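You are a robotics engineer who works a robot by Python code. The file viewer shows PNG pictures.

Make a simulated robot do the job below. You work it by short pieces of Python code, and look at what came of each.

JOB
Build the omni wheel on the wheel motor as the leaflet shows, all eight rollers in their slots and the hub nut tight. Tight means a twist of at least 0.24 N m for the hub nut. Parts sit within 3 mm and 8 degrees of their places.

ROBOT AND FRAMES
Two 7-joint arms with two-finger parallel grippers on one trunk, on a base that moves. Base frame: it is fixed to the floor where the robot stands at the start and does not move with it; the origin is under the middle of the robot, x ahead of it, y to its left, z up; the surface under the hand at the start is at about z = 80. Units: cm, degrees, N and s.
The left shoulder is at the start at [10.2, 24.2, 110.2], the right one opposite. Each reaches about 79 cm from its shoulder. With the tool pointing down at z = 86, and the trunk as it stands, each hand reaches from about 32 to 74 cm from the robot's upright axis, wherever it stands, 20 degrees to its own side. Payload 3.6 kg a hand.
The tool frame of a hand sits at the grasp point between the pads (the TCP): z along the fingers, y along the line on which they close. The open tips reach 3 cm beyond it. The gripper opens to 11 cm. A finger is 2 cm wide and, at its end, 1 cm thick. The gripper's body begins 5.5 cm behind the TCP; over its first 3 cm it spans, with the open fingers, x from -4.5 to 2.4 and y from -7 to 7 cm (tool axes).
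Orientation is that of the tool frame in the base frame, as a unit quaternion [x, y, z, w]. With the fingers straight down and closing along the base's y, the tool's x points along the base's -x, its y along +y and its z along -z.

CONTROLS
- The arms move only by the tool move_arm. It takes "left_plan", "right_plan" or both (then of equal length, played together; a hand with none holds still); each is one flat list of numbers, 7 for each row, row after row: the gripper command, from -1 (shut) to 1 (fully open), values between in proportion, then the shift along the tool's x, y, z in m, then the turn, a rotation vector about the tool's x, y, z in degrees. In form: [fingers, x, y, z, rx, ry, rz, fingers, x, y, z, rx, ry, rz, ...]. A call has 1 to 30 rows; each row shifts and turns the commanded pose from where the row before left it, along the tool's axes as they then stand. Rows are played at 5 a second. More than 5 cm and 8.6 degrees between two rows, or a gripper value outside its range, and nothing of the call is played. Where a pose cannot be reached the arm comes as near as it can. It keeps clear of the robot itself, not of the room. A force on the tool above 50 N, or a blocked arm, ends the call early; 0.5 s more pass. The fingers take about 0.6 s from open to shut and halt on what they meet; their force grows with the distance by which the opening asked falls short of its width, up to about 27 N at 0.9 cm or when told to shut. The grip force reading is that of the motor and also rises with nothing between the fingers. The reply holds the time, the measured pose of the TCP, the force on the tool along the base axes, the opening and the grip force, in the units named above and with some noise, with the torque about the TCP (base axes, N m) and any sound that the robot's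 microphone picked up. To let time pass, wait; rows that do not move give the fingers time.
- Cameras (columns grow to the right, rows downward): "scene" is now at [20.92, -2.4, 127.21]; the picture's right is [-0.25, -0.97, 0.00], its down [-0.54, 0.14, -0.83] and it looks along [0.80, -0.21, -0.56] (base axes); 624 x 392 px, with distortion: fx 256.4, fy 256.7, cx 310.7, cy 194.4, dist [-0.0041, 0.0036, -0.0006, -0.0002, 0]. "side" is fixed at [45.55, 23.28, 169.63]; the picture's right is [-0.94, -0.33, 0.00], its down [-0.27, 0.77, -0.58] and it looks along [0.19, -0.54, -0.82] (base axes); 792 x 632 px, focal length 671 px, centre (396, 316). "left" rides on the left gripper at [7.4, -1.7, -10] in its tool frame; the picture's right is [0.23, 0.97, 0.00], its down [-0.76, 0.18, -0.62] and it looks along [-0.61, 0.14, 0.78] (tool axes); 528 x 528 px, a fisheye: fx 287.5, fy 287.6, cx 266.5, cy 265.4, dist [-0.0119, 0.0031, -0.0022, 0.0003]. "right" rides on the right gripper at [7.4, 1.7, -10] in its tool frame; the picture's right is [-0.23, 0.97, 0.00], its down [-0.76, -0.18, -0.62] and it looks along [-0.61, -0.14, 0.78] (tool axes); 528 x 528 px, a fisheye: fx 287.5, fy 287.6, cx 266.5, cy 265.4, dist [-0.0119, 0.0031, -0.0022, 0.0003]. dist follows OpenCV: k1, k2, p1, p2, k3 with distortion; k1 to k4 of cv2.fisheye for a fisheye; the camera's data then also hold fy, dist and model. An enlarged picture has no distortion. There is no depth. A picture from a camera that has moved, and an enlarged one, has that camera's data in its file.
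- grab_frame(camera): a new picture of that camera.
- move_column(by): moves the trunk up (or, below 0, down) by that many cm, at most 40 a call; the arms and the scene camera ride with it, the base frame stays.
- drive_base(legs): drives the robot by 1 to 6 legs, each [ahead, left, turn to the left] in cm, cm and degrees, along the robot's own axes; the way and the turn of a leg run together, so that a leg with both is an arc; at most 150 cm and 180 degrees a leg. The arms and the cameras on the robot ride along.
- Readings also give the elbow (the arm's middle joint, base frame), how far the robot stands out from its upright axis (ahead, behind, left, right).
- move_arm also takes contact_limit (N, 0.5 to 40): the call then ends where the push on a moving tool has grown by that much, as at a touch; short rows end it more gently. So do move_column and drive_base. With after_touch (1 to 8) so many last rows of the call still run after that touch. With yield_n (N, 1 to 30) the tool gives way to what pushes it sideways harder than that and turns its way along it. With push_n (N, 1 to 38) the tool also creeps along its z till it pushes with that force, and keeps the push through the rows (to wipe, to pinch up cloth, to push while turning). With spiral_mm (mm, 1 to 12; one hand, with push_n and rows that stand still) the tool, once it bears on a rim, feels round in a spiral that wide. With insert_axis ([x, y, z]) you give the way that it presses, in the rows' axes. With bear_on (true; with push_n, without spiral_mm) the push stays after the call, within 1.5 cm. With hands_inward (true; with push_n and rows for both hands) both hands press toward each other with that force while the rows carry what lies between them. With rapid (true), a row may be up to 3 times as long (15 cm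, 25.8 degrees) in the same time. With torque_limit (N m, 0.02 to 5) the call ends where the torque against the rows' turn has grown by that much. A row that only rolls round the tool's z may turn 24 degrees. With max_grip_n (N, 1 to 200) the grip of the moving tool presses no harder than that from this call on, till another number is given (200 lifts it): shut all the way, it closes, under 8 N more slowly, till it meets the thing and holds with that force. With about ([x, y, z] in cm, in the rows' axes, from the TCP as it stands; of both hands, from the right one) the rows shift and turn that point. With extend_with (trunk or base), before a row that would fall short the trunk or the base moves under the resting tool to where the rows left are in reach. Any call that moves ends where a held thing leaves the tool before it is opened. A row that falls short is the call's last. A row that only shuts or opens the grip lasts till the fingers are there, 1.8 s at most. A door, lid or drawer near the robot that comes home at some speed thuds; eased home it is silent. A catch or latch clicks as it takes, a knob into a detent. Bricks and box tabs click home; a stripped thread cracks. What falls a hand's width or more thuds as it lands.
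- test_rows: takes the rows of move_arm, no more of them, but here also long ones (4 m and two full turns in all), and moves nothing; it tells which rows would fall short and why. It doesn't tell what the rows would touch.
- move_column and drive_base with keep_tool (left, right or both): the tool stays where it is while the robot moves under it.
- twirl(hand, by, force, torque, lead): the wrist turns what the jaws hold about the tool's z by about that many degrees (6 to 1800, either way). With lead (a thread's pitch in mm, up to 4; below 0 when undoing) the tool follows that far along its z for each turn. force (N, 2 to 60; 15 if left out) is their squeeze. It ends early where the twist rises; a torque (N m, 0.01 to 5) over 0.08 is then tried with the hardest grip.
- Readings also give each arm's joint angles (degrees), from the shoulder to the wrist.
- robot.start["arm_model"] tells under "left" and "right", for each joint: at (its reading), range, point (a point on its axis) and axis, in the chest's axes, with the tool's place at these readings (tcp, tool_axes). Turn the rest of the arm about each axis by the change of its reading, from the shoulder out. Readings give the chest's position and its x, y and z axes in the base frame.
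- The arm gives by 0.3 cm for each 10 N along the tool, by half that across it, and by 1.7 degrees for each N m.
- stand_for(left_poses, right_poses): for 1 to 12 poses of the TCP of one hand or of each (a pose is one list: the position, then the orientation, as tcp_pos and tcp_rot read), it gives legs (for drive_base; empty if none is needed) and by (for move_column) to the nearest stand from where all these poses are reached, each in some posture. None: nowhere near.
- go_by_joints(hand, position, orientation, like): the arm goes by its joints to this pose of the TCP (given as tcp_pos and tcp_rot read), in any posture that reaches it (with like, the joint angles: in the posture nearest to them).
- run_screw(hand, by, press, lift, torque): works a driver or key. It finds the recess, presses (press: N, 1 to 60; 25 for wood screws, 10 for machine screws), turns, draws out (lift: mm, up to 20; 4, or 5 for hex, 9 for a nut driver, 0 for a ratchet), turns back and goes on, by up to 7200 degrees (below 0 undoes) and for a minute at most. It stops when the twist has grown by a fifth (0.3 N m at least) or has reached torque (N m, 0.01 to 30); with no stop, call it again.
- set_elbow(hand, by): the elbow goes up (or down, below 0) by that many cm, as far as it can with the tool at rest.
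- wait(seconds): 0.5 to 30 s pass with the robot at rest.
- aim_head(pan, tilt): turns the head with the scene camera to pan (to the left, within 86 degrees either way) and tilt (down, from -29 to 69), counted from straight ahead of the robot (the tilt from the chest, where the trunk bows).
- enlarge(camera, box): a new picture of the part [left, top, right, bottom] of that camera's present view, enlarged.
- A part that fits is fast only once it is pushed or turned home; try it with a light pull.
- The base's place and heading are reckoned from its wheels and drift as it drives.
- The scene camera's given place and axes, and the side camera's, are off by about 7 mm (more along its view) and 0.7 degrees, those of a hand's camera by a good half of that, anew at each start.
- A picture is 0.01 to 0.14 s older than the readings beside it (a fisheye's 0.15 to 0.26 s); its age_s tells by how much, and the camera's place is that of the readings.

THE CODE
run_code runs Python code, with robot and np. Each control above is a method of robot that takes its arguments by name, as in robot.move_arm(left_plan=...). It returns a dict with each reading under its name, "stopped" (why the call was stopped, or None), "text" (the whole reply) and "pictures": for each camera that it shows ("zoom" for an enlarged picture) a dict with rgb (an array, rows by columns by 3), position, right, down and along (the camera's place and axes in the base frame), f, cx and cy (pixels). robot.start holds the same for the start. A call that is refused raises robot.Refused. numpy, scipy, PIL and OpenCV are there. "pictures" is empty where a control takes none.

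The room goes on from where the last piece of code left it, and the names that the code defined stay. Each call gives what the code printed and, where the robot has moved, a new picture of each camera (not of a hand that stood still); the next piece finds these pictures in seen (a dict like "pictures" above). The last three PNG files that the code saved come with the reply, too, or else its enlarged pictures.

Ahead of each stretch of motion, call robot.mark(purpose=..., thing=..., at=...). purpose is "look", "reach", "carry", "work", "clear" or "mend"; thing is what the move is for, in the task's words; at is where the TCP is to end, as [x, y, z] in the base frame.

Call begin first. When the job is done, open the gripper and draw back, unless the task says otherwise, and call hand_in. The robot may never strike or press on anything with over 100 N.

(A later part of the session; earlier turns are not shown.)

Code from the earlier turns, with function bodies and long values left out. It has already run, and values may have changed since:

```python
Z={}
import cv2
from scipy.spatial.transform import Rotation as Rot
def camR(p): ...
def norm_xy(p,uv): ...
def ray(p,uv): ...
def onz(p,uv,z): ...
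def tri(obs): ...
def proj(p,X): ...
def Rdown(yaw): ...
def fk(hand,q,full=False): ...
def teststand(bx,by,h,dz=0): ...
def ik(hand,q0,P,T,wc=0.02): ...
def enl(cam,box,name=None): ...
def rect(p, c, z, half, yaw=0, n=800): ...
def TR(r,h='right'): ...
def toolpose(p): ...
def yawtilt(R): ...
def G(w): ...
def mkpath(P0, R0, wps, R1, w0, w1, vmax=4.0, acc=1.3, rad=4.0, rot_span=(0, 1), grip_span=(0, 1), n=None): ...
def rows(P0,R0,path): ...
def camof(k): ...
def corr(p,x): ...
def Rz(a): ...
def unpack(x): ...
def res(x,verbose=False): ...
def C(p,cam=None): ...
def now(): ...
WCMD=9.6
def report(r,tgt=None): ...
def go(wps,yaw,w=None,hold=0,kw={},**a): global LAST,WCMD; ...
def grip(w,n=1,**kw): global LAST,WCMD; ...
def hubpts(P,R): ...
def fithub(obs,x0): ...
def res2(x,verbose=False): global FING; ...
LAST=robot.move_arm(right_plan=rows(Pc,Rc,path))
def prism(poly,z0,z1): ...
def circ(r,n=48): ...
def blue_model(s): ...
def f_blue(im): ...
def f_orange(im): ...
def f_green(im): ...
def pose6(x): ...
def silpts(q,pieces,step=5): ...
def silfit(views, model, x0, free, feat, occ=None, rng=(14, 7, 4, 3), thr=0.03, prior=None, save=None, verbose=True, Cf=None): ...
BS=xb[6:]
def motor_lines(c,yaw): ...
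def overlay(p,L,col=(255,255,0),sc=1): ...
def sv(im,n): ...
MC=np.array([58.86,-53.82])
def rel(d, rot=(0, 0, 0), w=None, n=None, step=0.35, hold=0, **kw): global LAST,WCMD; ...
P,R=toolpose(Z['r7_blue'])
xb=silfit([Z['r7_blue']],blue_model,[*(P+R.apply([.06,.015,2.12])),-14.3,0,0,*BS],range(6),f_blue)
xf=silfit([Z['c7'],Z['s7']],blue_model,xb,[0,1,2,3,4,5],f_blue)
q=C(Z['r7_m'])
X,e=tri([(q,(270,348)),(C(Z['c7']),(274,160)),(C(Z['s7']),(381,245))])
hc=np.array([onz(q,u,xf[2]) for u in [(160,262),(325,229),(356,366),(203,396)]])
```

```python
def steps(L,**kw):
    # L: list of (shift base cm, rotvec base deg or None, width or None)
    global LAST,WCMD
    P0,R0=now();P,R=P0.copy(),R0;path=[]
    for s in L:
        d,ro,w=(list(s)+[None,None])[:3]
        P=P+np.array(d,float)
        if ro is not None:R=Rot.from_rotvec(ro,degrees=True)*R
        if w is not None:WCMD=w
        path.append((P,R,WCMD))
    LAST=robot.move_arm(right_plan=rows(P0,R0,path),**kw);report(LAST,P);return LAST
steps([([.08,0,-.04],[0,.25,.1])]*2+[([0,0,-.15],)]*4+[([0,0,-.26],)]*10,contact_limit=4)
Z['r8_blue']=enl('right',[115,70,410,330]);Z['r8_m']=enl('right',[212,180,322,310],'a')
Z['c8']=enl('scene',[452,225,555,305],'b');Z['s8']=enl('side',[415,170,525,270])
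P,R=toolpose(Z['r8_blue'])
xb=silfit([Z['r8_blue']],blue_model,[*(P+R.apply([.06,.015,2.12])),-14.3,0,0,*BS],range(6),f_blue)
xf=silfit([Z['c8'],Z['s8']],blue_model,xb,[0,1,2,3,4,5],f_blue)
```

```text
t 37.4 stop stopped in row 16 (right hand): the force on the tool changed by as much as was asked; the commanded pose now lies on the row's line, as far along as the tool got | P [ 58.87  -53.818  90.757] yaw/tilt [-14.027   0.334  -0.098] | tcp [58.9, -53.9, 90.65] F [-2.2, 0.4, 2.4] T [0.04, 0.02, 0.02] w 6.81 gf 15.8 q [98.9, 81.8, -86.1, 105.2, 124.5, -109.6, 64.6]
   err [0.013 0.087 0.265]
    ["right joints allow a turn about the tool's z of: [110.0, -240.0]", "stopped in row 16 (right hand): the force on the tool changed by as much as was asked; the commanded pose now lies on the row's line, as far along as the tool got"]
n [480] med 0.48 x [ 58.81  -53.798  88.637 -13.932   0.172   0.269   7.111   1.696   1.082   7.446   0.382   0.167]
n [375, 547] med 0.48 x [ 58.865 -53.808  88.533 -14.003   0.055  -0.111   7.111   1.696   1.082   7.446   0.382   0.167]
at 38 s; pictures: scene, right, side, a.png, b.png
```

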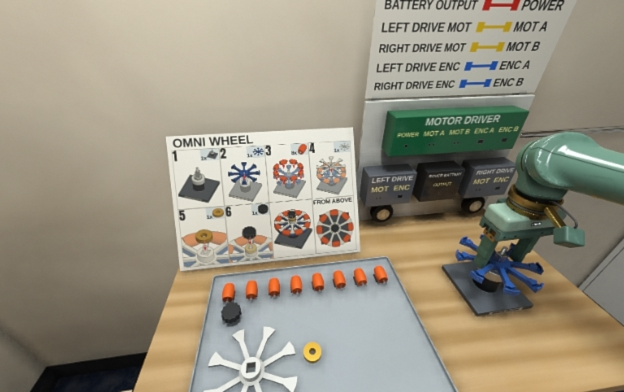

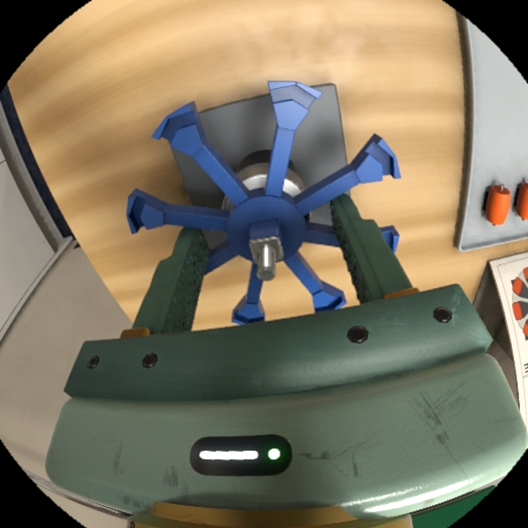

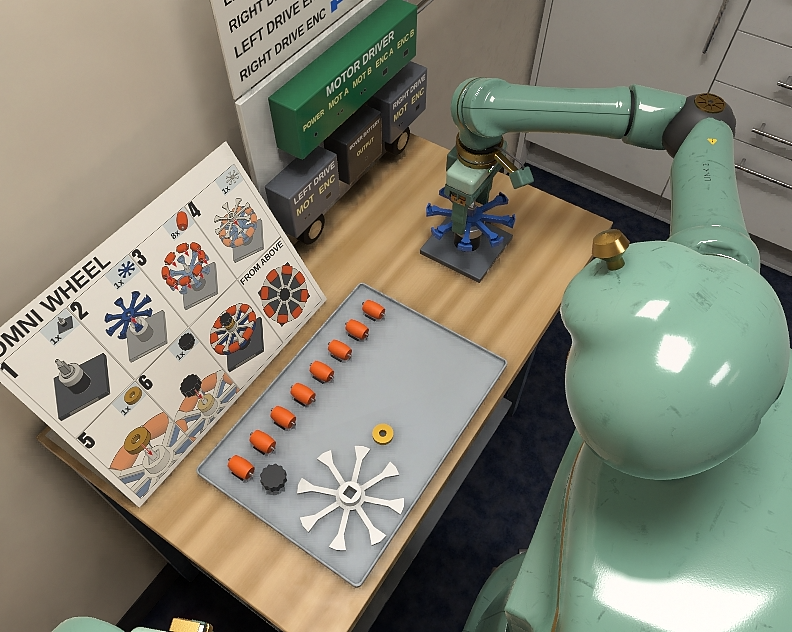

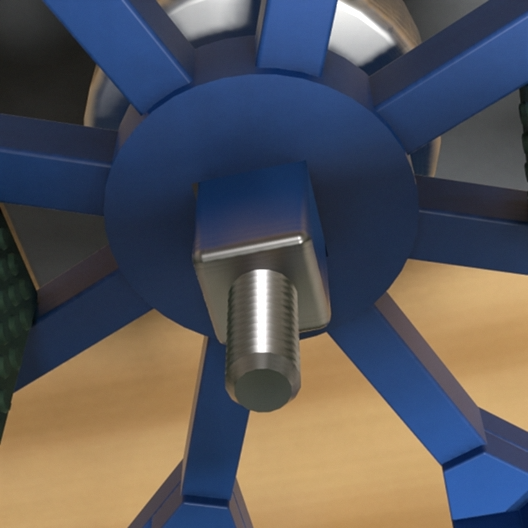

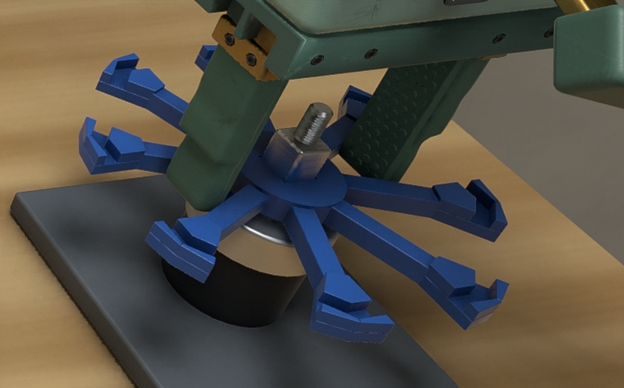

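```python
HUB=xf.copy()
def roller_model(s):
    rm,re,hl=s;V=[]
    for t in np.linspace(-1,1,13):
        c=circ(rm-(rm-re)*t*t,40);V.append(np.c_[np.full(40,t*hl),c])
    return [np.vstack(V)]
def enl_at(cam,X,half,name=None,base=None):
    base=base or robot.grab_frame(camera=cam)['pictures'][cam]
    uv=proj(C(base,cam),np.array(X)+np.array([[a,b_,c_] for a in(-1,1) for b_ in(-1,1) for c_ in(-.3,.3)])*half*.8)
    H,W=base['rgb'].shape[:2];lo=np.maximum(uv.min(0),0);hi=np.minimum(uv.max(0),[W,H])
    return enl(cam,[*lo,*hi],name)
ROL=[];RS=[1.1,.85,1.55]
bs={c:robot.grab_frame(camera=c)['pictures'][c] for c in('scene','side')}
for i,(a,b_) in enumerate(zip([(380,273),(360,276),(340,278),(318,281),(296,284),(274,286),(252,288),(229,291)],[(373,309),(357,329),(340,350),(322,371),(303,394),(283,417),(263,442),(241,467)])):
    X,e=tri([(C(bs['scene'],'scene'),a),(C(bs['side'],'side'),b_)])
    v=[enl_at(c,X,3,base=bs[c]) for c in('scene','side')]
    x=silfit(v,roller_model,[*X,-14.3,0,0,*RS],[0,1,2,3,6,7,8],f_orange,rng=(20,10,5,3),save='a' if i==0 else 'b' if i==7 else None);ROL.append(x)
ROL=np.array(ROL);print(ROL[:,:3]@Rz(-14.3))
p=enl('side',[355,292,395,326],'c')
```

```text
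n [89, 164] med 0.67 x [ 69.143 -34.736  81.497 -14.424   0.      0.      1.203   0.977   1.611]
n [87, 165] med 0.54 x [ 70.29  -30.267  81.5   -14.38    0.      0.      1.192   0.979   1.608]
n [85, 180] med 0.42 x [ 71.45  -25.814  81.462 -14.183   0.      0.      1.192   0.977   1.61 ]
n [87, 187] med 0.45 x [ 72.602 -21.338  81.454 -14.227   0.      0.      1.195   0.972   1.613]
n [85, 187] med 0.45 x [ 73.735 -16.851  81.477 -14.436   0.      0.      1.194   0.973   1.615]
n [86, 171] med 0.37 x [ 74.892 -12.38   81.449 -14.342   0.      0.      1.196   0.984   1.611]
n [86, 181] med 0.4 x [ 76.05   -7.907  81.433 -14.199   0.      0.      1.192   0.982   1.612]
n [85, 167] med 0.45 x [ 77.212  -3.428  81.392 -14.411   0.      0.      1.208   0.982   1.613]
[[ 75.58  -16.581  81.497]
 [ 75.588 -11.968  81.5  ]
 [ 75.612  -7.367  81.462]
 [ 75.623  -2.744  81.454]
 [ 75.613   1.884  81.477]
 [ 75.629   6.502  81.449]
 [ 75.646  11.122  81.433]
 [ 75.667  15.749  81.392]]
at 44 s; pictures: a.png, b.png, c.png
```

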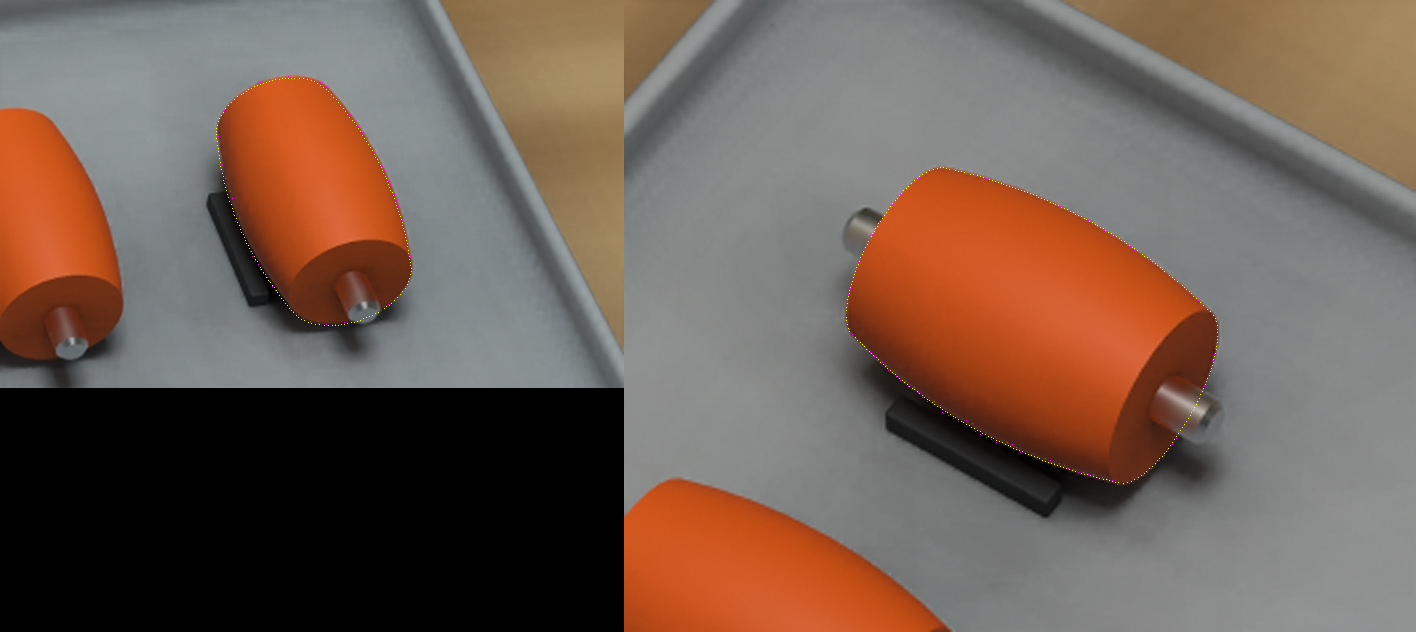

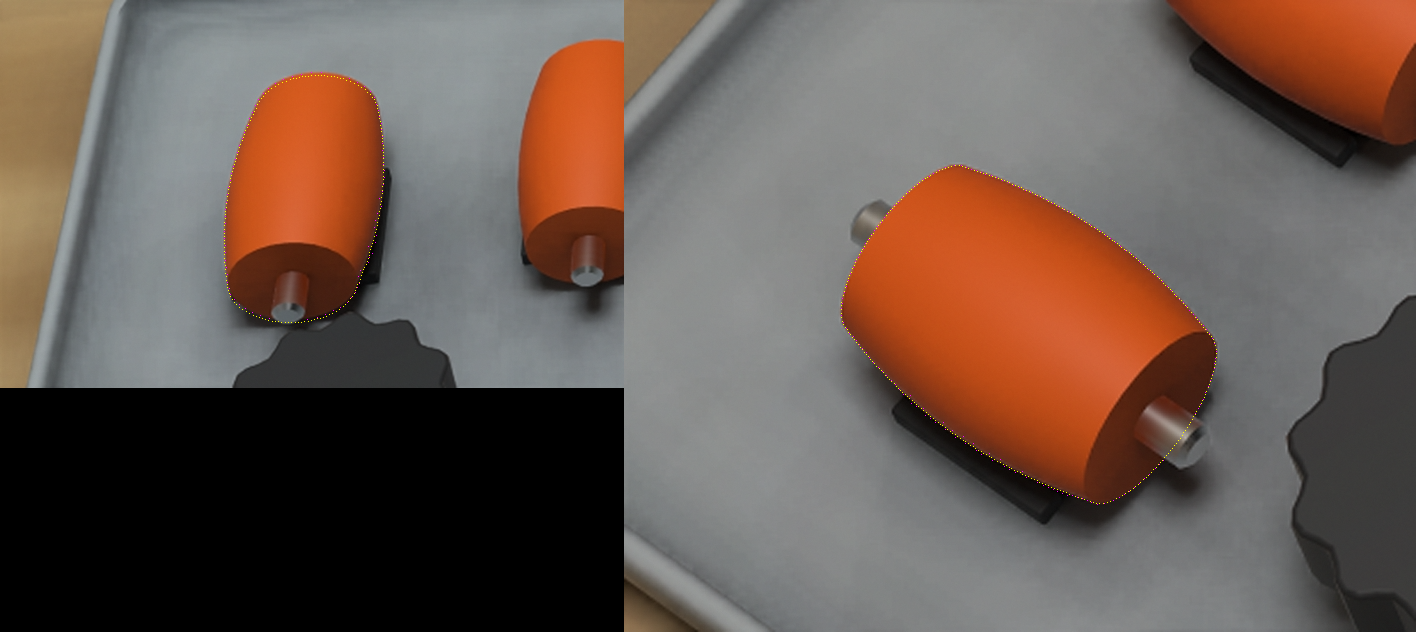

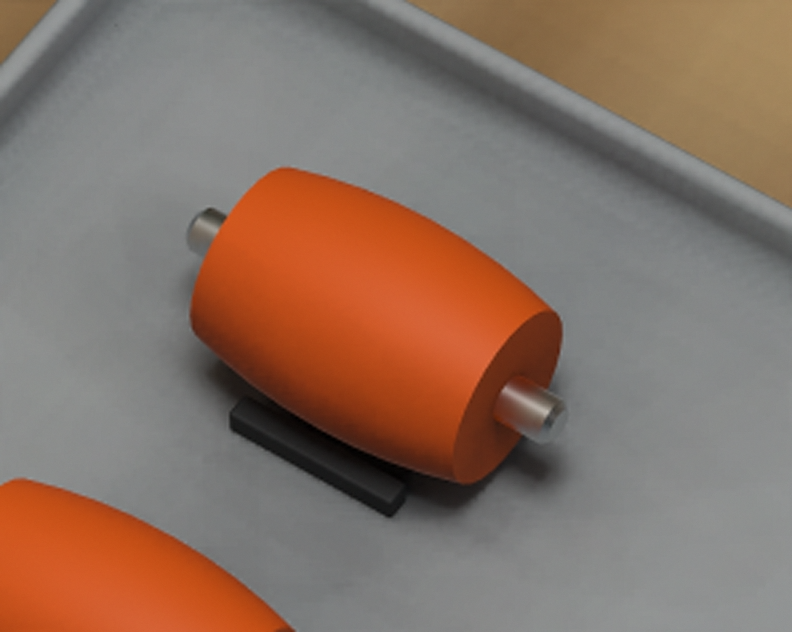

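```python
RS=[1.197,.978,1.61]
def mk2(P0,R0,wps,R1,w0,w1,s0=2.0,v0=0.45,s1=0.0,v1=0.4,vmax=4.0,k=0.55,rad=4.0,rot_s=(4,3),grip_s=(5,3)):
    pts=[np.array(P0,float)]+[np.array(w,float) for w in wps];D=[pts[0]]
    for i in range(1,len(pts)-1):
        a,b_,c=pts[i-1],pts[i],pts[i+1];la,lc=np.linalg.norm(a-b_),np.linalg.norm(c-b_)
        p=b_+(a-b_)/la*min(rad,la*.5);q=b_+(c-b_)/lc*min(rad,lc*.5)
        for t in np.linspace(0,1,20): D.append((1-t)**2*p+2*t*(1-t)*b_+t*t*q)
    D.append(pts[-1]);D=np.array(D);s=np.r_[0,np.cumsum(np.linalg.norm(np.diff(D,axis=0),axis=1))];L=s[-1]
    rv=(R1*R0.inv()).as_rotvec();ang=np.degrees(np.linalg.norm(rv))
    if ang>1: vmax=min(vmax,8.0*(L-sum(rot_s))/ang)
    g=np.linspace(0,L,600);v=np.minimum(vmax,np.minimum(v0+k*np.maximum(0,g-s0),v1+k*np.maximum(0,L-g-s1)))
    T=np.r_[0,np.cumsum(np.diff(g)/v[1:])];n=int(np.ceil(T[-1]));out=[]
    for x in np.interp(np.arange(1,n+1)/n*T[-1],T,g):
        a=np.clip((x-rot_s[0])/(L-sum(rot_s)),0,1);b_=np.clip((x-grip_s[0])/(L-sum(grip_s)),0,1)
        out.append((np.array([np.interp(x,s,D[:,j]) for j in range(3)]),Rot.from_rotvec(rv*a)*R0,w0+(w1-w0)*b_))
    return out
def play(P0,R0,path,**kw):
    global LAST,WCMD
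    for i in range(0,len(path),30):
        LAST=robot.move_arm(right_plan=rows(P0,R0,path[i:i+30]),**kw);P0,R0,WCMD=path[i:i+30][-1]
        if LAST['stopped']:break
    report(LAST,path[-1][0]);return LAST
def travel(wps,yaw,w=None,kw={},**a):
    P0,R0=now();path=mk2(P0,R0,wps,yaw if isinstance(yaw,Rot) else Rdown(yaw),WCMD,WCMD if w is None else w,**a);print('rows',len(path))
    return play(P0,R0,path,**kw)
robot.mark(purpose='clear',thing='blue wheel hub',at=[58.87,-53.82,94])
grip(8.4)
robot.mark(purpose='reach',thing='roller 1',at=[*ROL[0,:2],83.75])
P,R=now()
travel([[P[0],P[1],98],[*ROL[0,:2],95],[*ROL[0,:2],86.6]],-14.3,w=3.6,s0=1.2,rad=3,grip_s=(9,4))
def see_roller(x0,save=None,free=(0,1,2,3),prior=None):
    p=enl_at('right',x0[:3],3.2)
    x=silfit([p],roller_model,[*x0[:6],*RS],free,f_orange,rng=(24,12,5,3),save=save,prior=prior,verbose=True)
    P,R=toolpose(p);print('   in tool',R.inv().apply(x[:3]-P),'dyaw',round(x[3]-yawtilt(R)[0],2));return x,P,R,p
x,P,R,p=see_roller(ROL[0],'a')
```

```text
t 44.9 stop None | P [ 58.869 -53.892  90.541] yaw/tilt [-14.156   0.355  -0.206] | tcp [58.91, -53.8, 90.59] F [-1.0, -0.1, 0.3] T [-0.01, 0.01, -0.02] w 8.41 gf 0.1 q [98.8, 81.7, -86.1, 105.2, 124.5, -109.6, 64.6]
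    ['right_mean force: [-0.41, 0.13, 0.4]', "right joints allow a turn about the tool's z of: [110.0, -240.0]"]
rows 17
t 49.3 stop None | P [ 69.34  -34.613  86.869] yaw/tilt [-14.515   0.17    0.026] | tcp [69.22, -34.64, 86.87] F [0.9, -0.5, -0.5] T [-0.02, -0.03, -0.02] w 3.47 gf 0.1 q [94.2, 49.7, -85.7, 101.2, 118.2, -107.6, 92.0]
   err [0.196 0.123 0.269]
    ["right joints allow a turn about the tool's z of: [90.0, -290.0]"]
n [117] med 0.18 x [ 69.143 -34.805  81.693 -14.455   0.      0.      1.197   0.978   1.61 ]
   in tool [ 0.127 -0.234  5.176] dyaw 0.06
at 49 s; pictures: scene, right, side, a.png
```

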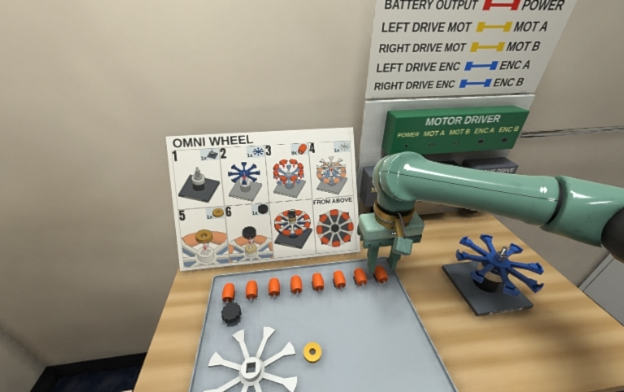

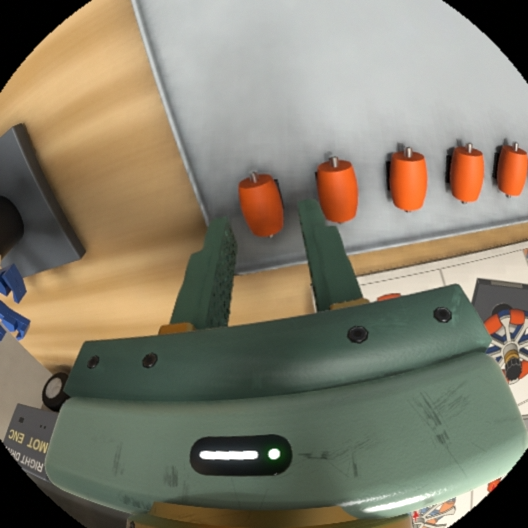

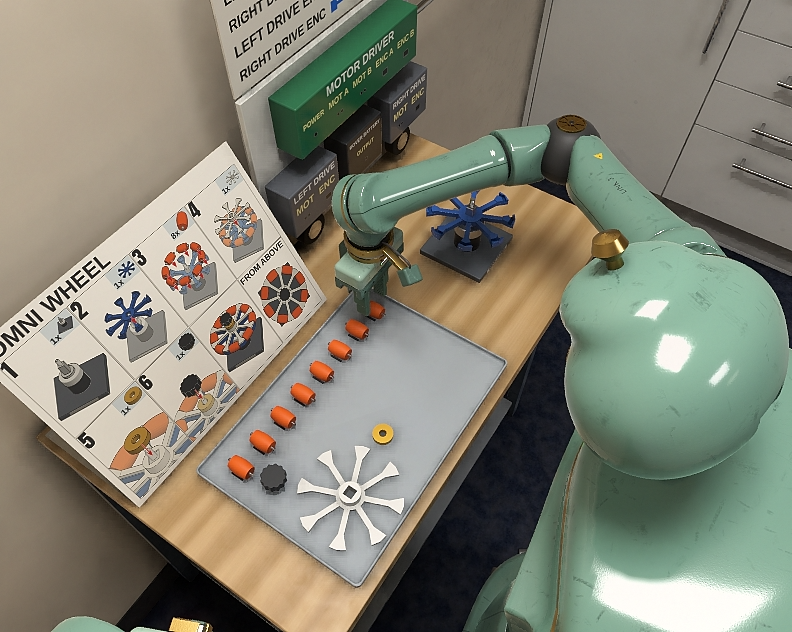

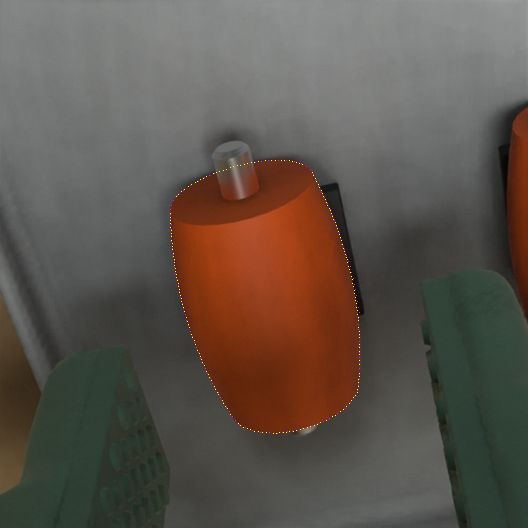

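```python
print('rim',onz(C(seen['right'],'right'),(204,200),80.9)@Rz(-14.3))
def pick_roller(x,P,R,zt=2.3):
    d=x[:3]-(P+R.apply([0.03,0.015,zt]));e=yawtilt(R);ro=np.array([-e[2]*.5,-e[1]*.5,x[3]-e[0]])
    n=6
    r=steps([([d[0]/2,d[1]/2,d[2]/n],ro/2)]*2+[([0,0,d[2]/n],)]*(n-2),contact_limit=5)
    assert r['stopped'] is None
    grip(0)
pick_roller(x,P,R)
x,P,R,p=see_roller(x,'a',free=(0,1,2,3,4))
def see_hub(x0=None,save=None,cams=('scene','side')):
    x0=HUB if x0 is None else x0
    v=[enl(c,{'scene':[450,228,552,302],'side':[418,182,522,262]}[c]) for c in cams]
    return silfit(v,blue_model,x0,range(6),f_blue,occ=lambda im:f_green(im)|(f_orange(im)>.35),rng=(10,5,3,3),save=save),v
h,v=see_hub(save='b')
```

```text
rim [ 74.715 -20.157  80.9  ]
t 51.0 stop None | P [ 69.034 -34.809  83.933] yaw/tilt [-14.353   0.26   -0.055] | tcp [68.93, -35.0, 84.03] F [0.3, 0.7, 0.4] T [-0.01, 0.0, 0.01] w 3.47 gf 0.0 q [90.4, 49.8, -85.7, 100.7, 113.7, -104.2, 89.8]
   err [-0.141  0.02  -0.06 ]
    ["right joints allow a turn about the tool's z of: [90.0, -280.0]"]
t 52.2 stop None | P [ 69.077 -34.804  83.984] yaw/tilt [-14.479  -0.264  -0.059] | tcp [68.92, -34.96, 84.05] F [1.2, 0.9, 2.6] T [0.1, -0.02, 0.05] w 2.28 gf 13.5 q [90.4, 50.1, -85.7, 101.1, 113.2, -103.9, 89.9]
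    ['right_mean force: [-0.09, 0.55, 0.65]', "right joints allow a turn about the tool's z of: [90.0, -280.0]"]
n [83] med 0.31 x [ 69.109 -34.799  81.648 -14.273   0.449   0.      1.197   0.978   1.61 ]
   in tool [-0.019  0.012  2.337] dyaw 0.21
n [514, 572] med 0.5 x [ 58.87  -53.812  88.526 -13.945  -0.3    -0.094   7.111   1.696   1.082   7.446   0.382   0.167]
at 52 s; pictures: scene, right, side, a.png, b.png
```

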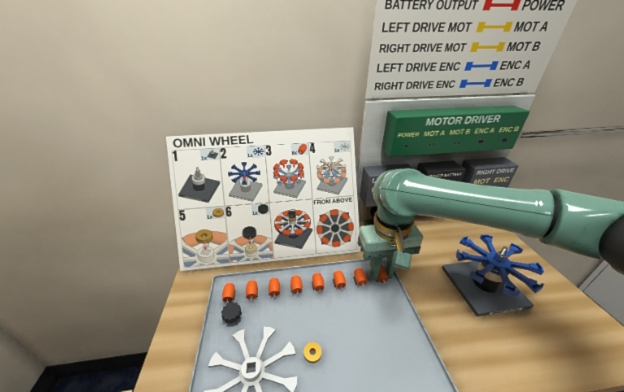

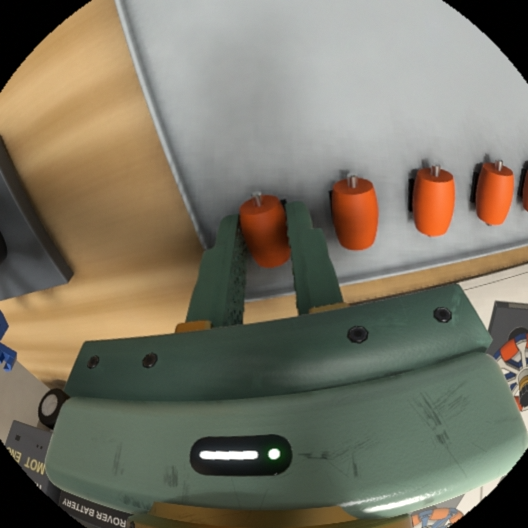

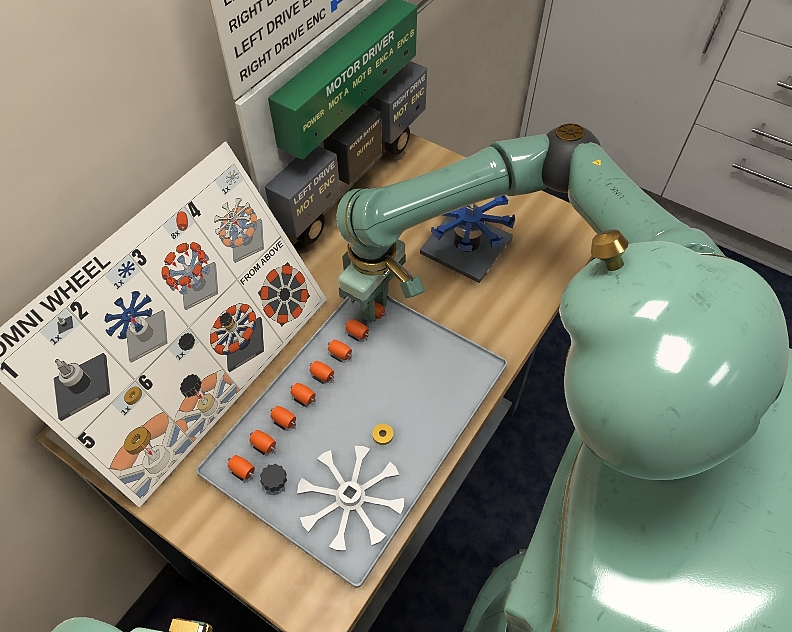

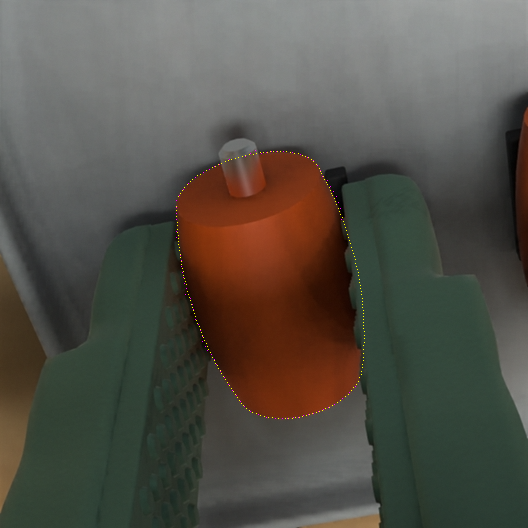

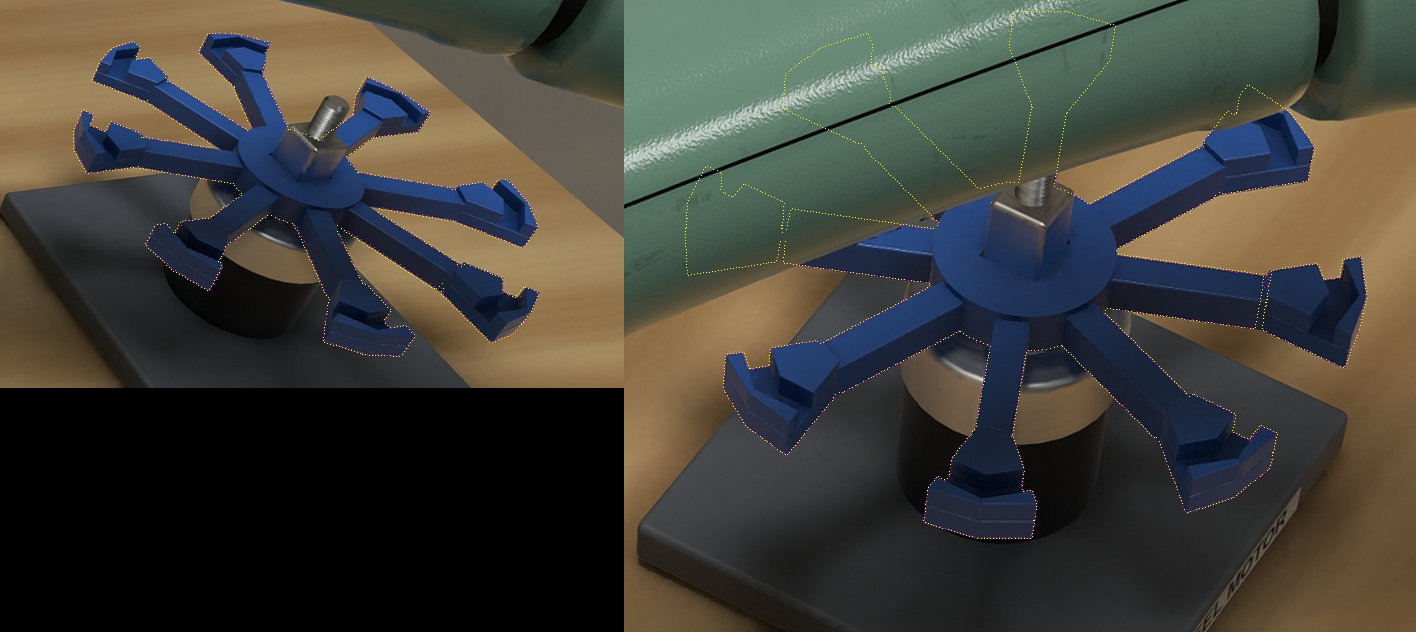

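```python
HUB=h.copy()
x2=silfit([Z['r4_blue']],blue_model,[59.26,-27.03,81.55,-14.46,0,0,*BS],range(6),f_blue)
c=x2[:3]+Rz(x2[3]+180)@[6.4,0,0]
im=rect(C(Z['r4_blue']),c,x2[2],3.2,x2[3]+180,960)
for d in(-.3,0,.3):im[int(480-150*d),::3]=(255,255,0)
for d in(-1.7,1.7):im[::3,int(480-150*d)]=(255,255,0)
sv(im[280:700],'c')
RSL=6.4
def slot(j,h,z=-0.32):
    P,R=pose6(h);return P+R@Rz(45*j)@[RSL,0,z]
PSI={2:0,6:0,1:-45,5:-45,3:45,7:45,0:90,4:90}
def carry_roller(j,it,nm,zc=None):
    P,R=now();yaw=HUB[3]+PSI[j];T=slot(j,HUB,1.5)-Rdown(yaw).apply(it)
    zc=zc or (96.5 if j in(1,2,3) else 98)
    robot.mark(purpose='carry',thing=nm,at=[float(T[0]),float(T[1]),float(T[2]-1.8)])
    return travel([[P[0],P[1],zc-2],[T[0],T[1],zc],T],yaw,s0=1.0,s1=0.3,rad=4,rot_s=(4.5,1.5))
IT=R.inv().apply(x[:3]-P)
carry_roller(2,IT,'roller 1')
def see_place(j,it,save=True):
    P,R=now();e=yawtilt(R)
    x,P,R,p=see_roller(np.r_[P+R.apply(it),e[0],0,0],'a' if save else None,free=(0,1,2,3,4))
    ph=enl('right',[90,95,440,345])
    h=silfit([ph],blue_model,HUB,range(6),f_blue,occ=lambda im:f_green(im)|(f_orange(im)>.35),save='b' if save else None)
    Ph,Rh=pose6(h);print('   roller in slot frame (r,t,z)',(Rh@Rz(45*j)).T@(x[:3]-Ph))
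    return x,h,P,R
x,h,P,R=see_place(2,IT)
```

```text
n [527] med 0.27 x [ 59.263 -27.035  81.553 -14.46   -0.169   0.      7.111   1.696   1.082   7.446   0.382   0.167]
rows 15
t 55.6 stop None | P [ 60.252 -47.762  92.329] yaw/tilt [-13.826   0.106   0.145] | tcp [60.22, -47.77, 92.32] F [-0.3, 0.6, -0.4] T [-0.01, 0.01, 0.01] w 2.23 gf 13.4 q [99.8, 76.4, -84.0, 111.4, 127.7, -113.7, 78.1]
   err [-0.131 -0.157 -0.032]
    ["right joints allow a turn about the tool's z of: [90.0, -280.0]"]
n [82] med 0.21 x [ 60.282 -47.753  89.974 -13.476   0.277   0.      1.197   0.978   1.61 ]
   in tool [-0.032  0.011  2.355] dyaw 0.35
n [270] med 0.47 x [ 58.77  -53.832  88.372 -13.962  -0.276   0.196   7.111   1.696   1.082   7.446   0.382   0.167]
   roller in slot frame (r,t,z) [ 6.272 -0.007  1.574]
at 56 s; pictures: scene, right, side, c.png, a.png, b.png
```

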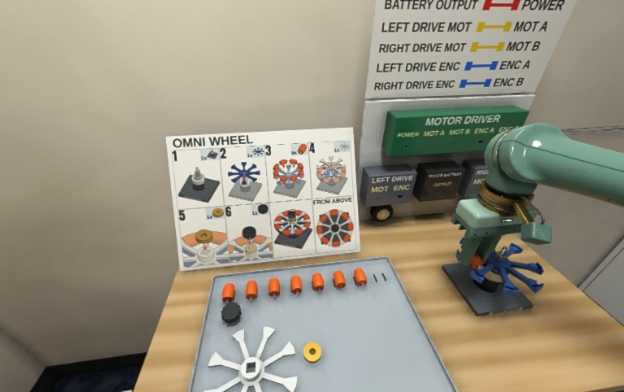

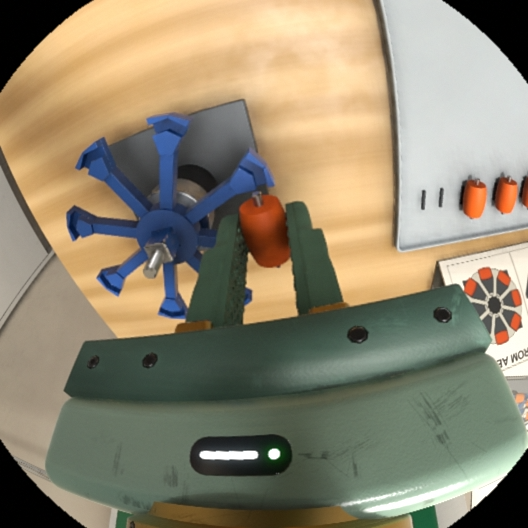

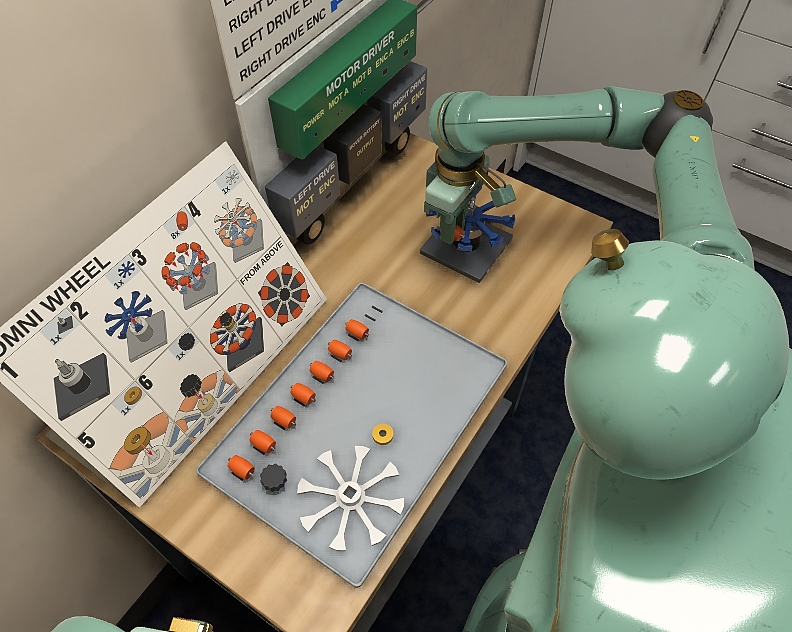

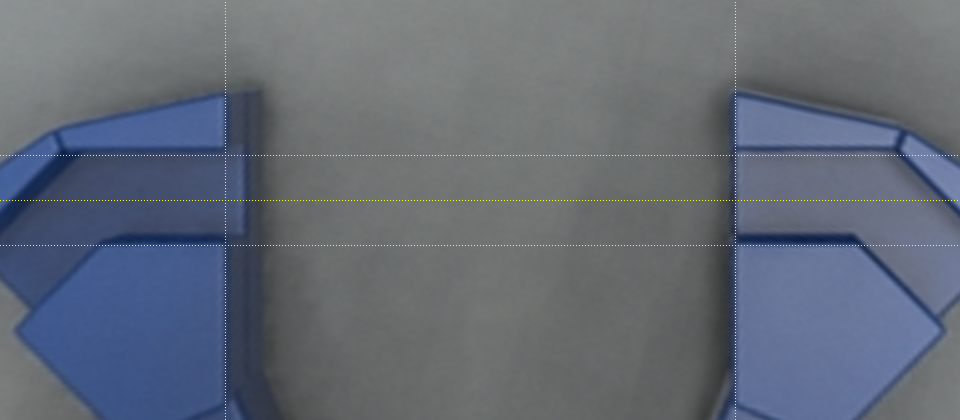

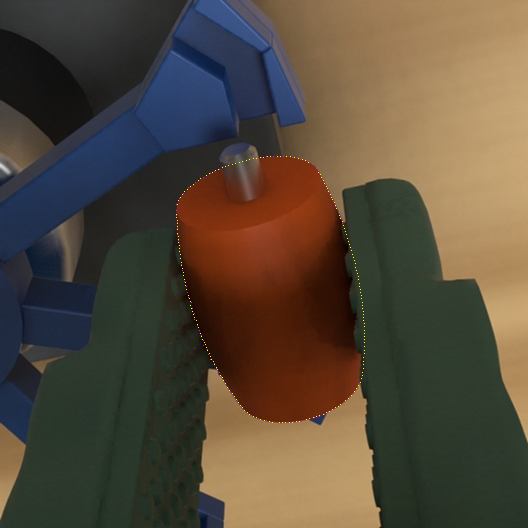

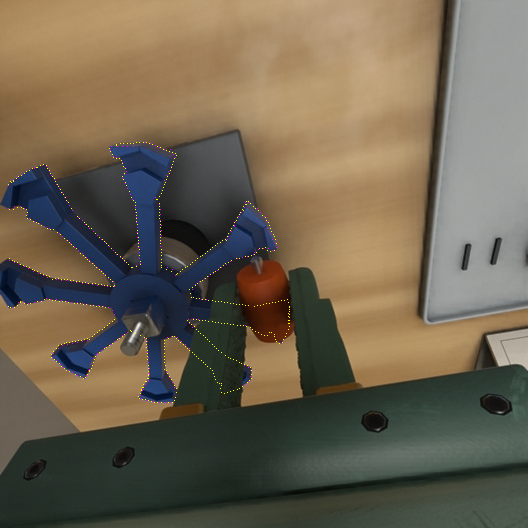

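```python
RSL=6.43
occ_b=lambda im:f_green(im)|(f_orange(im)>.35)
def in_hub(p,h):
    q=C(p);P,R=pose6(h);q['position']=R.T@(q['position']-P)
    for a in('right','down','along'):q[a]=R.T@q[a]
    return q
def hub_box(h,base):
    uv=proj(C(base,'right'),np.c_[circ(7.6,16)+h[:2],np.full(16,h[2]-.4)]);lo=np.maximum(uv.min(0),40);hi=np.minimum(uv.max(0),[490,345]);return [*lo,*hi]
def see_place(j,it,save=True):
    base=robot.grab_frame(camera='right')['pictures']['right'];P,R=toolpose(base);e=yawtilt(R)
    x,P,R,p=see_roller(np.r_[P+R.apply(it),e[0],0,0],None,free=(0,1,2,3,4,5),prior=None)
    hf,v=see_hub()
    ph=enl('right',hub_box(hf,base))
    h=silfit([ph],blue_model,hf,range(6),f_blue,occ=occ_b,save='b' if save else None)
    Ph,Rh=pose6(h);a=Rh.T@(x[:3]-Ph);ax=Rz(45*j).T@Rh.T@pose6(x)[1][:,0];ax*=np.sign(ax[1])
    print('   hand cam: roller (r,t,z)',Rz(45*j).T@a,'axis skew/pitch',np.degrees(ax[[0,2]]))
    vs=[in_hub(p,h)]
    for c,vv in zip(('scene','side'),v):
        h1=silfit([vv],blue_model,hf,[0,1],f_blue,occ=occ_b,rng=(4,3),verbose=False)
        vs.append(in_hub(enl_at(c,x[:3],3.5),h1))
    y=silfit(vs,roller_model,[*a,x[3]-h[3],0,0,*RS],[0,1,2,3,4,5,6,7,8],f_orange,rng=(10,5,3),Cf=lambda q:q,save='a' if save else None)
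    print('   3 cams: roller (r,t,z)',Rz(45*j).T@y[:3])
    return Rz(45*j).T@a,Rz(45*j).T@y[:3],h,np.degrees(ax[[0,2]])
m1,m3,h,sk=see_place(2,IT)
```

```text
n [82] med 0.2 x [ 60.285 -47.755  89.968 -13.476  -0.18    1.413   1.197   0.978   1.61 ]
   in tool [-0.036  0.01   2.361] dyaw 0.35
n [365, 491] med 0.5 x [ 58.871 -53.806  88.528 -13.929  -0.244  -0.043   7.111   1.696   1.082   7.446   0.382   0.167]
n [462] med 0.49 x [ 58.761 -53.815  88.383 -13.842  -0.357   0.234   7.111   1.696   1.082   7.446   0.382   0.167]
   hand cam: roller (r,t,z) [ 6.258 -0.038  1.551] axis skew/pitch [-0.365  0.447]
n [64, 43, 57] med 0.37 x [0.154 6.221 1.286 0.1   0.983 8.409 1.223 0.996 1.696]
   3 cams: roller (r,t,z) [ 6.221 -0.154  1.286]
at 56 s; pictures: b.png, a.png
```

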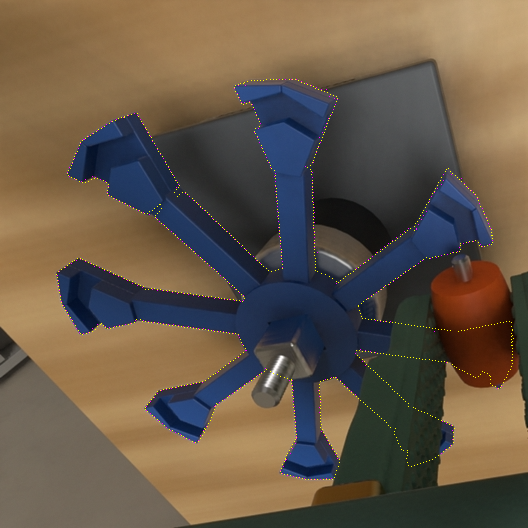

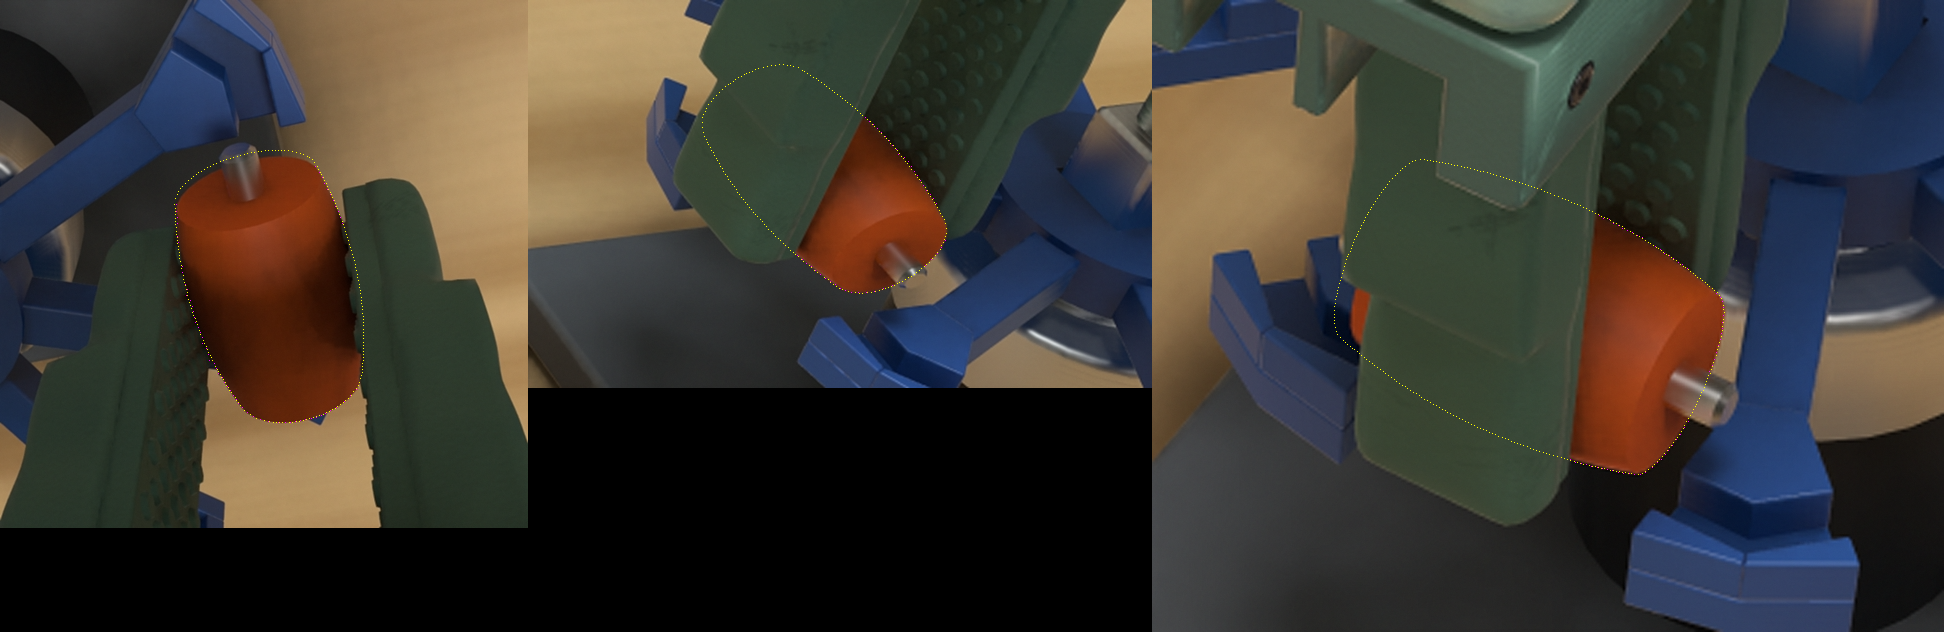

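```python
def roller_model_s(s): return [V*s[0] for V in roller_model(RS)]
def see_place(j,it,save=True):
    global VS
    base=robot.grab_frame(camera='right')['pictures']['right'];P,R=toolpose(base);e=yawtilt(R)
    X=P+R.apply(it);p=enl_at('right',X,3.2,base=base)
    hf,v=see_hub()
    ph=enl('right',hub_box(hf,base))
    h=silfit([ph],blue_model,hf,range(6),f_blue,occ=occ_b,save='b' if save else None)
    # slot frame: x along the slot (t), y = -r
    def sf(q):
        M=Rz(45*j+90).T;q['position']=M@q['position']
        for a in('right','down','along'):q[a]=M@q[a]
        return q
    Ph,Rh=pose6(h);a=Rz(45*j+90).T@Rh.T@(X-Ph)
    vs=[sf(in_hub(p,h))]
    y1=silfit(vs,roller_model_s,[*a,0,0,0,1],[0,1,2,3,4],f_orange,rng=(20,10,5,3),Cf=lambda q:q,verbose=False)
    for c,vv in zip(('scene','side'),v):
        h1=silfit([vv],blue_model,hf,[0,1],f_blue,occ=occ_b,rng=(4,3),verbose=False)
        vs.append(sf(in_hub(enl_at(c,X,3.5),h1)))
    y=silfit(vs,roller_model_s,y1,[0,1,2,3,4,6],f_orange,rng=(14,10,7,5,3),Cf=lambda q:q,save='a' if save else None)
    VS=vs;f=lambda y:np.array([-y[1],y[0],y[2],y[3],y[4]])
    print('   in tool',R.inv().apply(Ph+Rh@Rz(45*j+90)@y[:3]-P),'\n   roller r,t,z,skew,pitch: hand cam',f(y1),' 3 cams',f(y))
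    return f(y1),f(y),h
m1,m3,h=see_place(2,IT)
print(tri(list(zip(VS,[(246,186),(359,253),(528,384)]))))
```

```text
n [366, 490] med 0.5 x [ 58.871 -53.806  88.528 -13.931  -0.244  -0.04    7.111   1.696   1.082   7.446   0.382   0.167]
n [462] med 0.5 x [ 58.761 -53.816  88.383 -13.851  -0.355   0.238   7.111   1.696   1.082   7.446   0.382   0.167]
n [70, 44, 42] med 0.6 x [-0.159 -6.225  1.296  1.083  0.358  0.     1.028]
   in tool [-0.16  -0.023  2.615] 
   roller r,t,z,skew,pitch: hand cam [ 6.259 -0.036  1.552  0.386 -0.528]  3 cams [ 6.225 -0.159  1.296  1.083  0.358]
(array([ 1.563, -6.222,  1.314]), array([0.021, 0.035, 0.04 ]))
at 56 s; pictures: b.png, a.png
```

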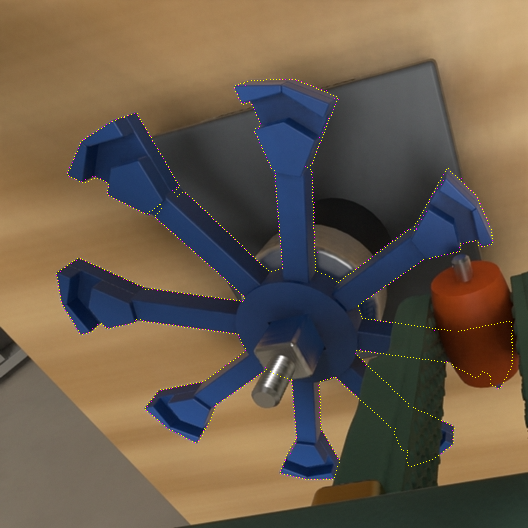

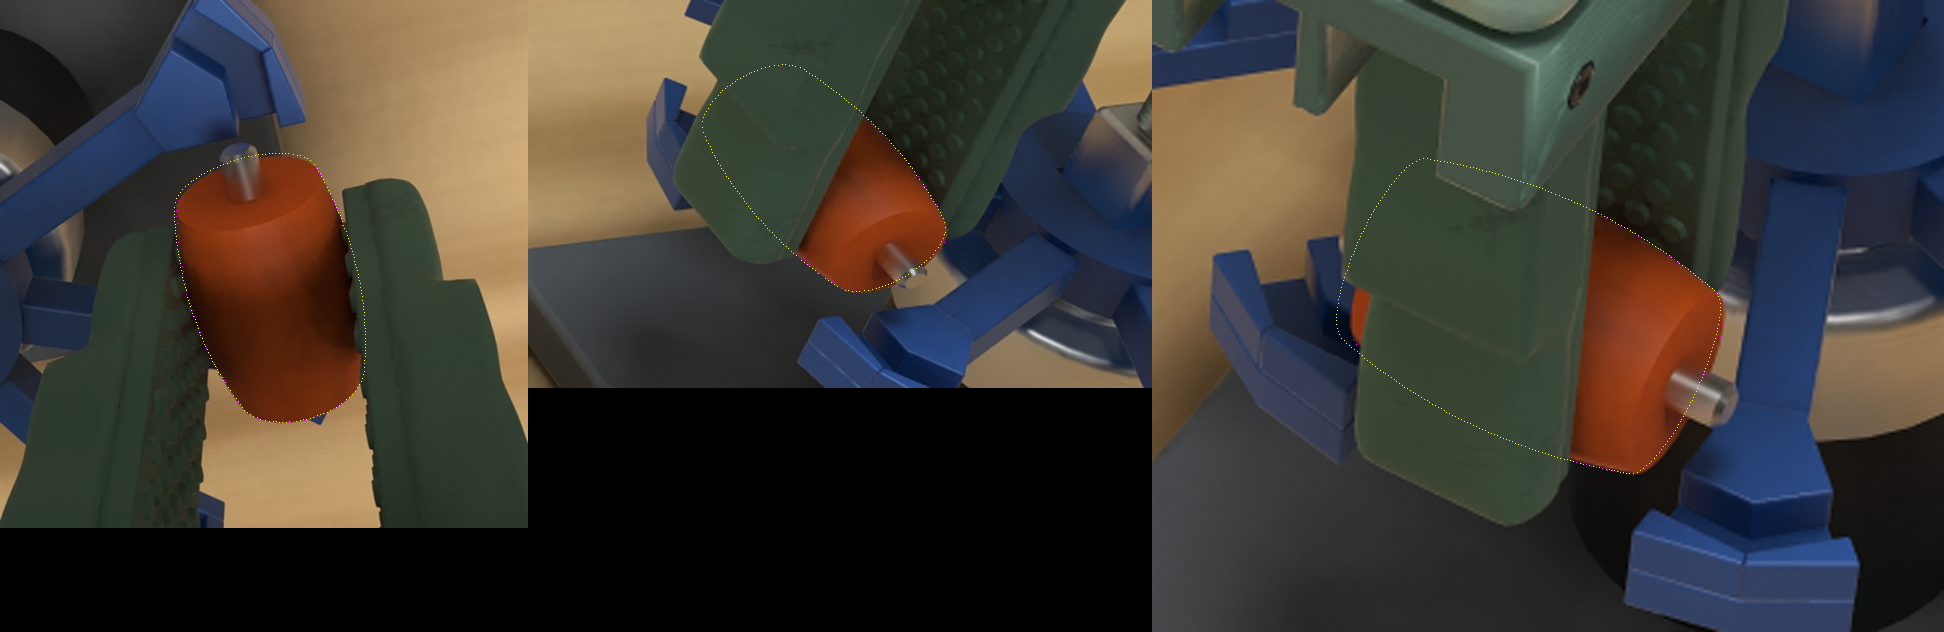

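```python
print(tri(list(zip(VS,[(238,152),(385,277),(572,406)]))))
print(tri(list(zip(VS[1:],[(385,277),(572,406)]))),tri(list(zip(VS[1:],[(359,253),(528,384)]))))
def roller_lines(y):
    P,R=pose6(y);L=[]
    for t,r_ in[(1.61,.978),(-1.61,.978),(1.61,.25),(2.2,.25),(-2.2,.25)]:L.append(np.c_[np.full(48,t),circ(r_)]@R.T+P)
    return L
def ov(q,L,sc=1):
    im=cv2.resize(q['rgb'],None,fx=sc,fy=sc,interpolation=cv2.INTER_CUBIC)
    for l in L: cv2.polylines(im,[np.round((proj(q,l)*sc-.5)*16).astype(np.int32)],True,(255,255,0),1,cv2.LINE_AA,shift=4)
    return im
def hcat(ims):
    H=max(i.shape[0] for i in ims);return np.hstack([np.pad(i,((0,H-i.shape[0]),(0,0),(0,0))) for i in ims])
for pt in(-6,0,3,6):
    y=silfit(VS,roller_model_s,[-.04,-6.24,1.32+1.6*np.radians(pt),0,pt,0,1],[0,1,2,3,4],f_orange,rng=(14,10,7,5,4),Cf=lambda q:q,save='a')
sv(hcat([ov(q,roller_lines(y)) for q in VS]),'b')
```

```text
(array([ 2.102, -6.234,  1.363]), array([0.041, 0.019, 0.022]))
(array([ 2.128, -6.243,  1.368]), array([0.003, 0.003])) (array([ 1.617, -6.296,  1.393]), array([0.034, 0.034]))
n [53, 46, 71] med 0.84 x [-0.061 -6.204  1.309 -0.55   0.84   0.     1.   ]
n [53, 46, 70] med 0.8 x [-0.062 -6.205  1.309 -0.515  0.907  0.     1.   ]
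n [54, 46, 70] med 0.82 x [-0.062 -6.204  1.309 -0.532  0.882  0.     1.   ]
n [53, 46, 70] med 0.82 x [-0.061 -6.205  1.311 -0.479  0.976  0.     1.   ]
at 56 s; pictures: a.png, b.png
```

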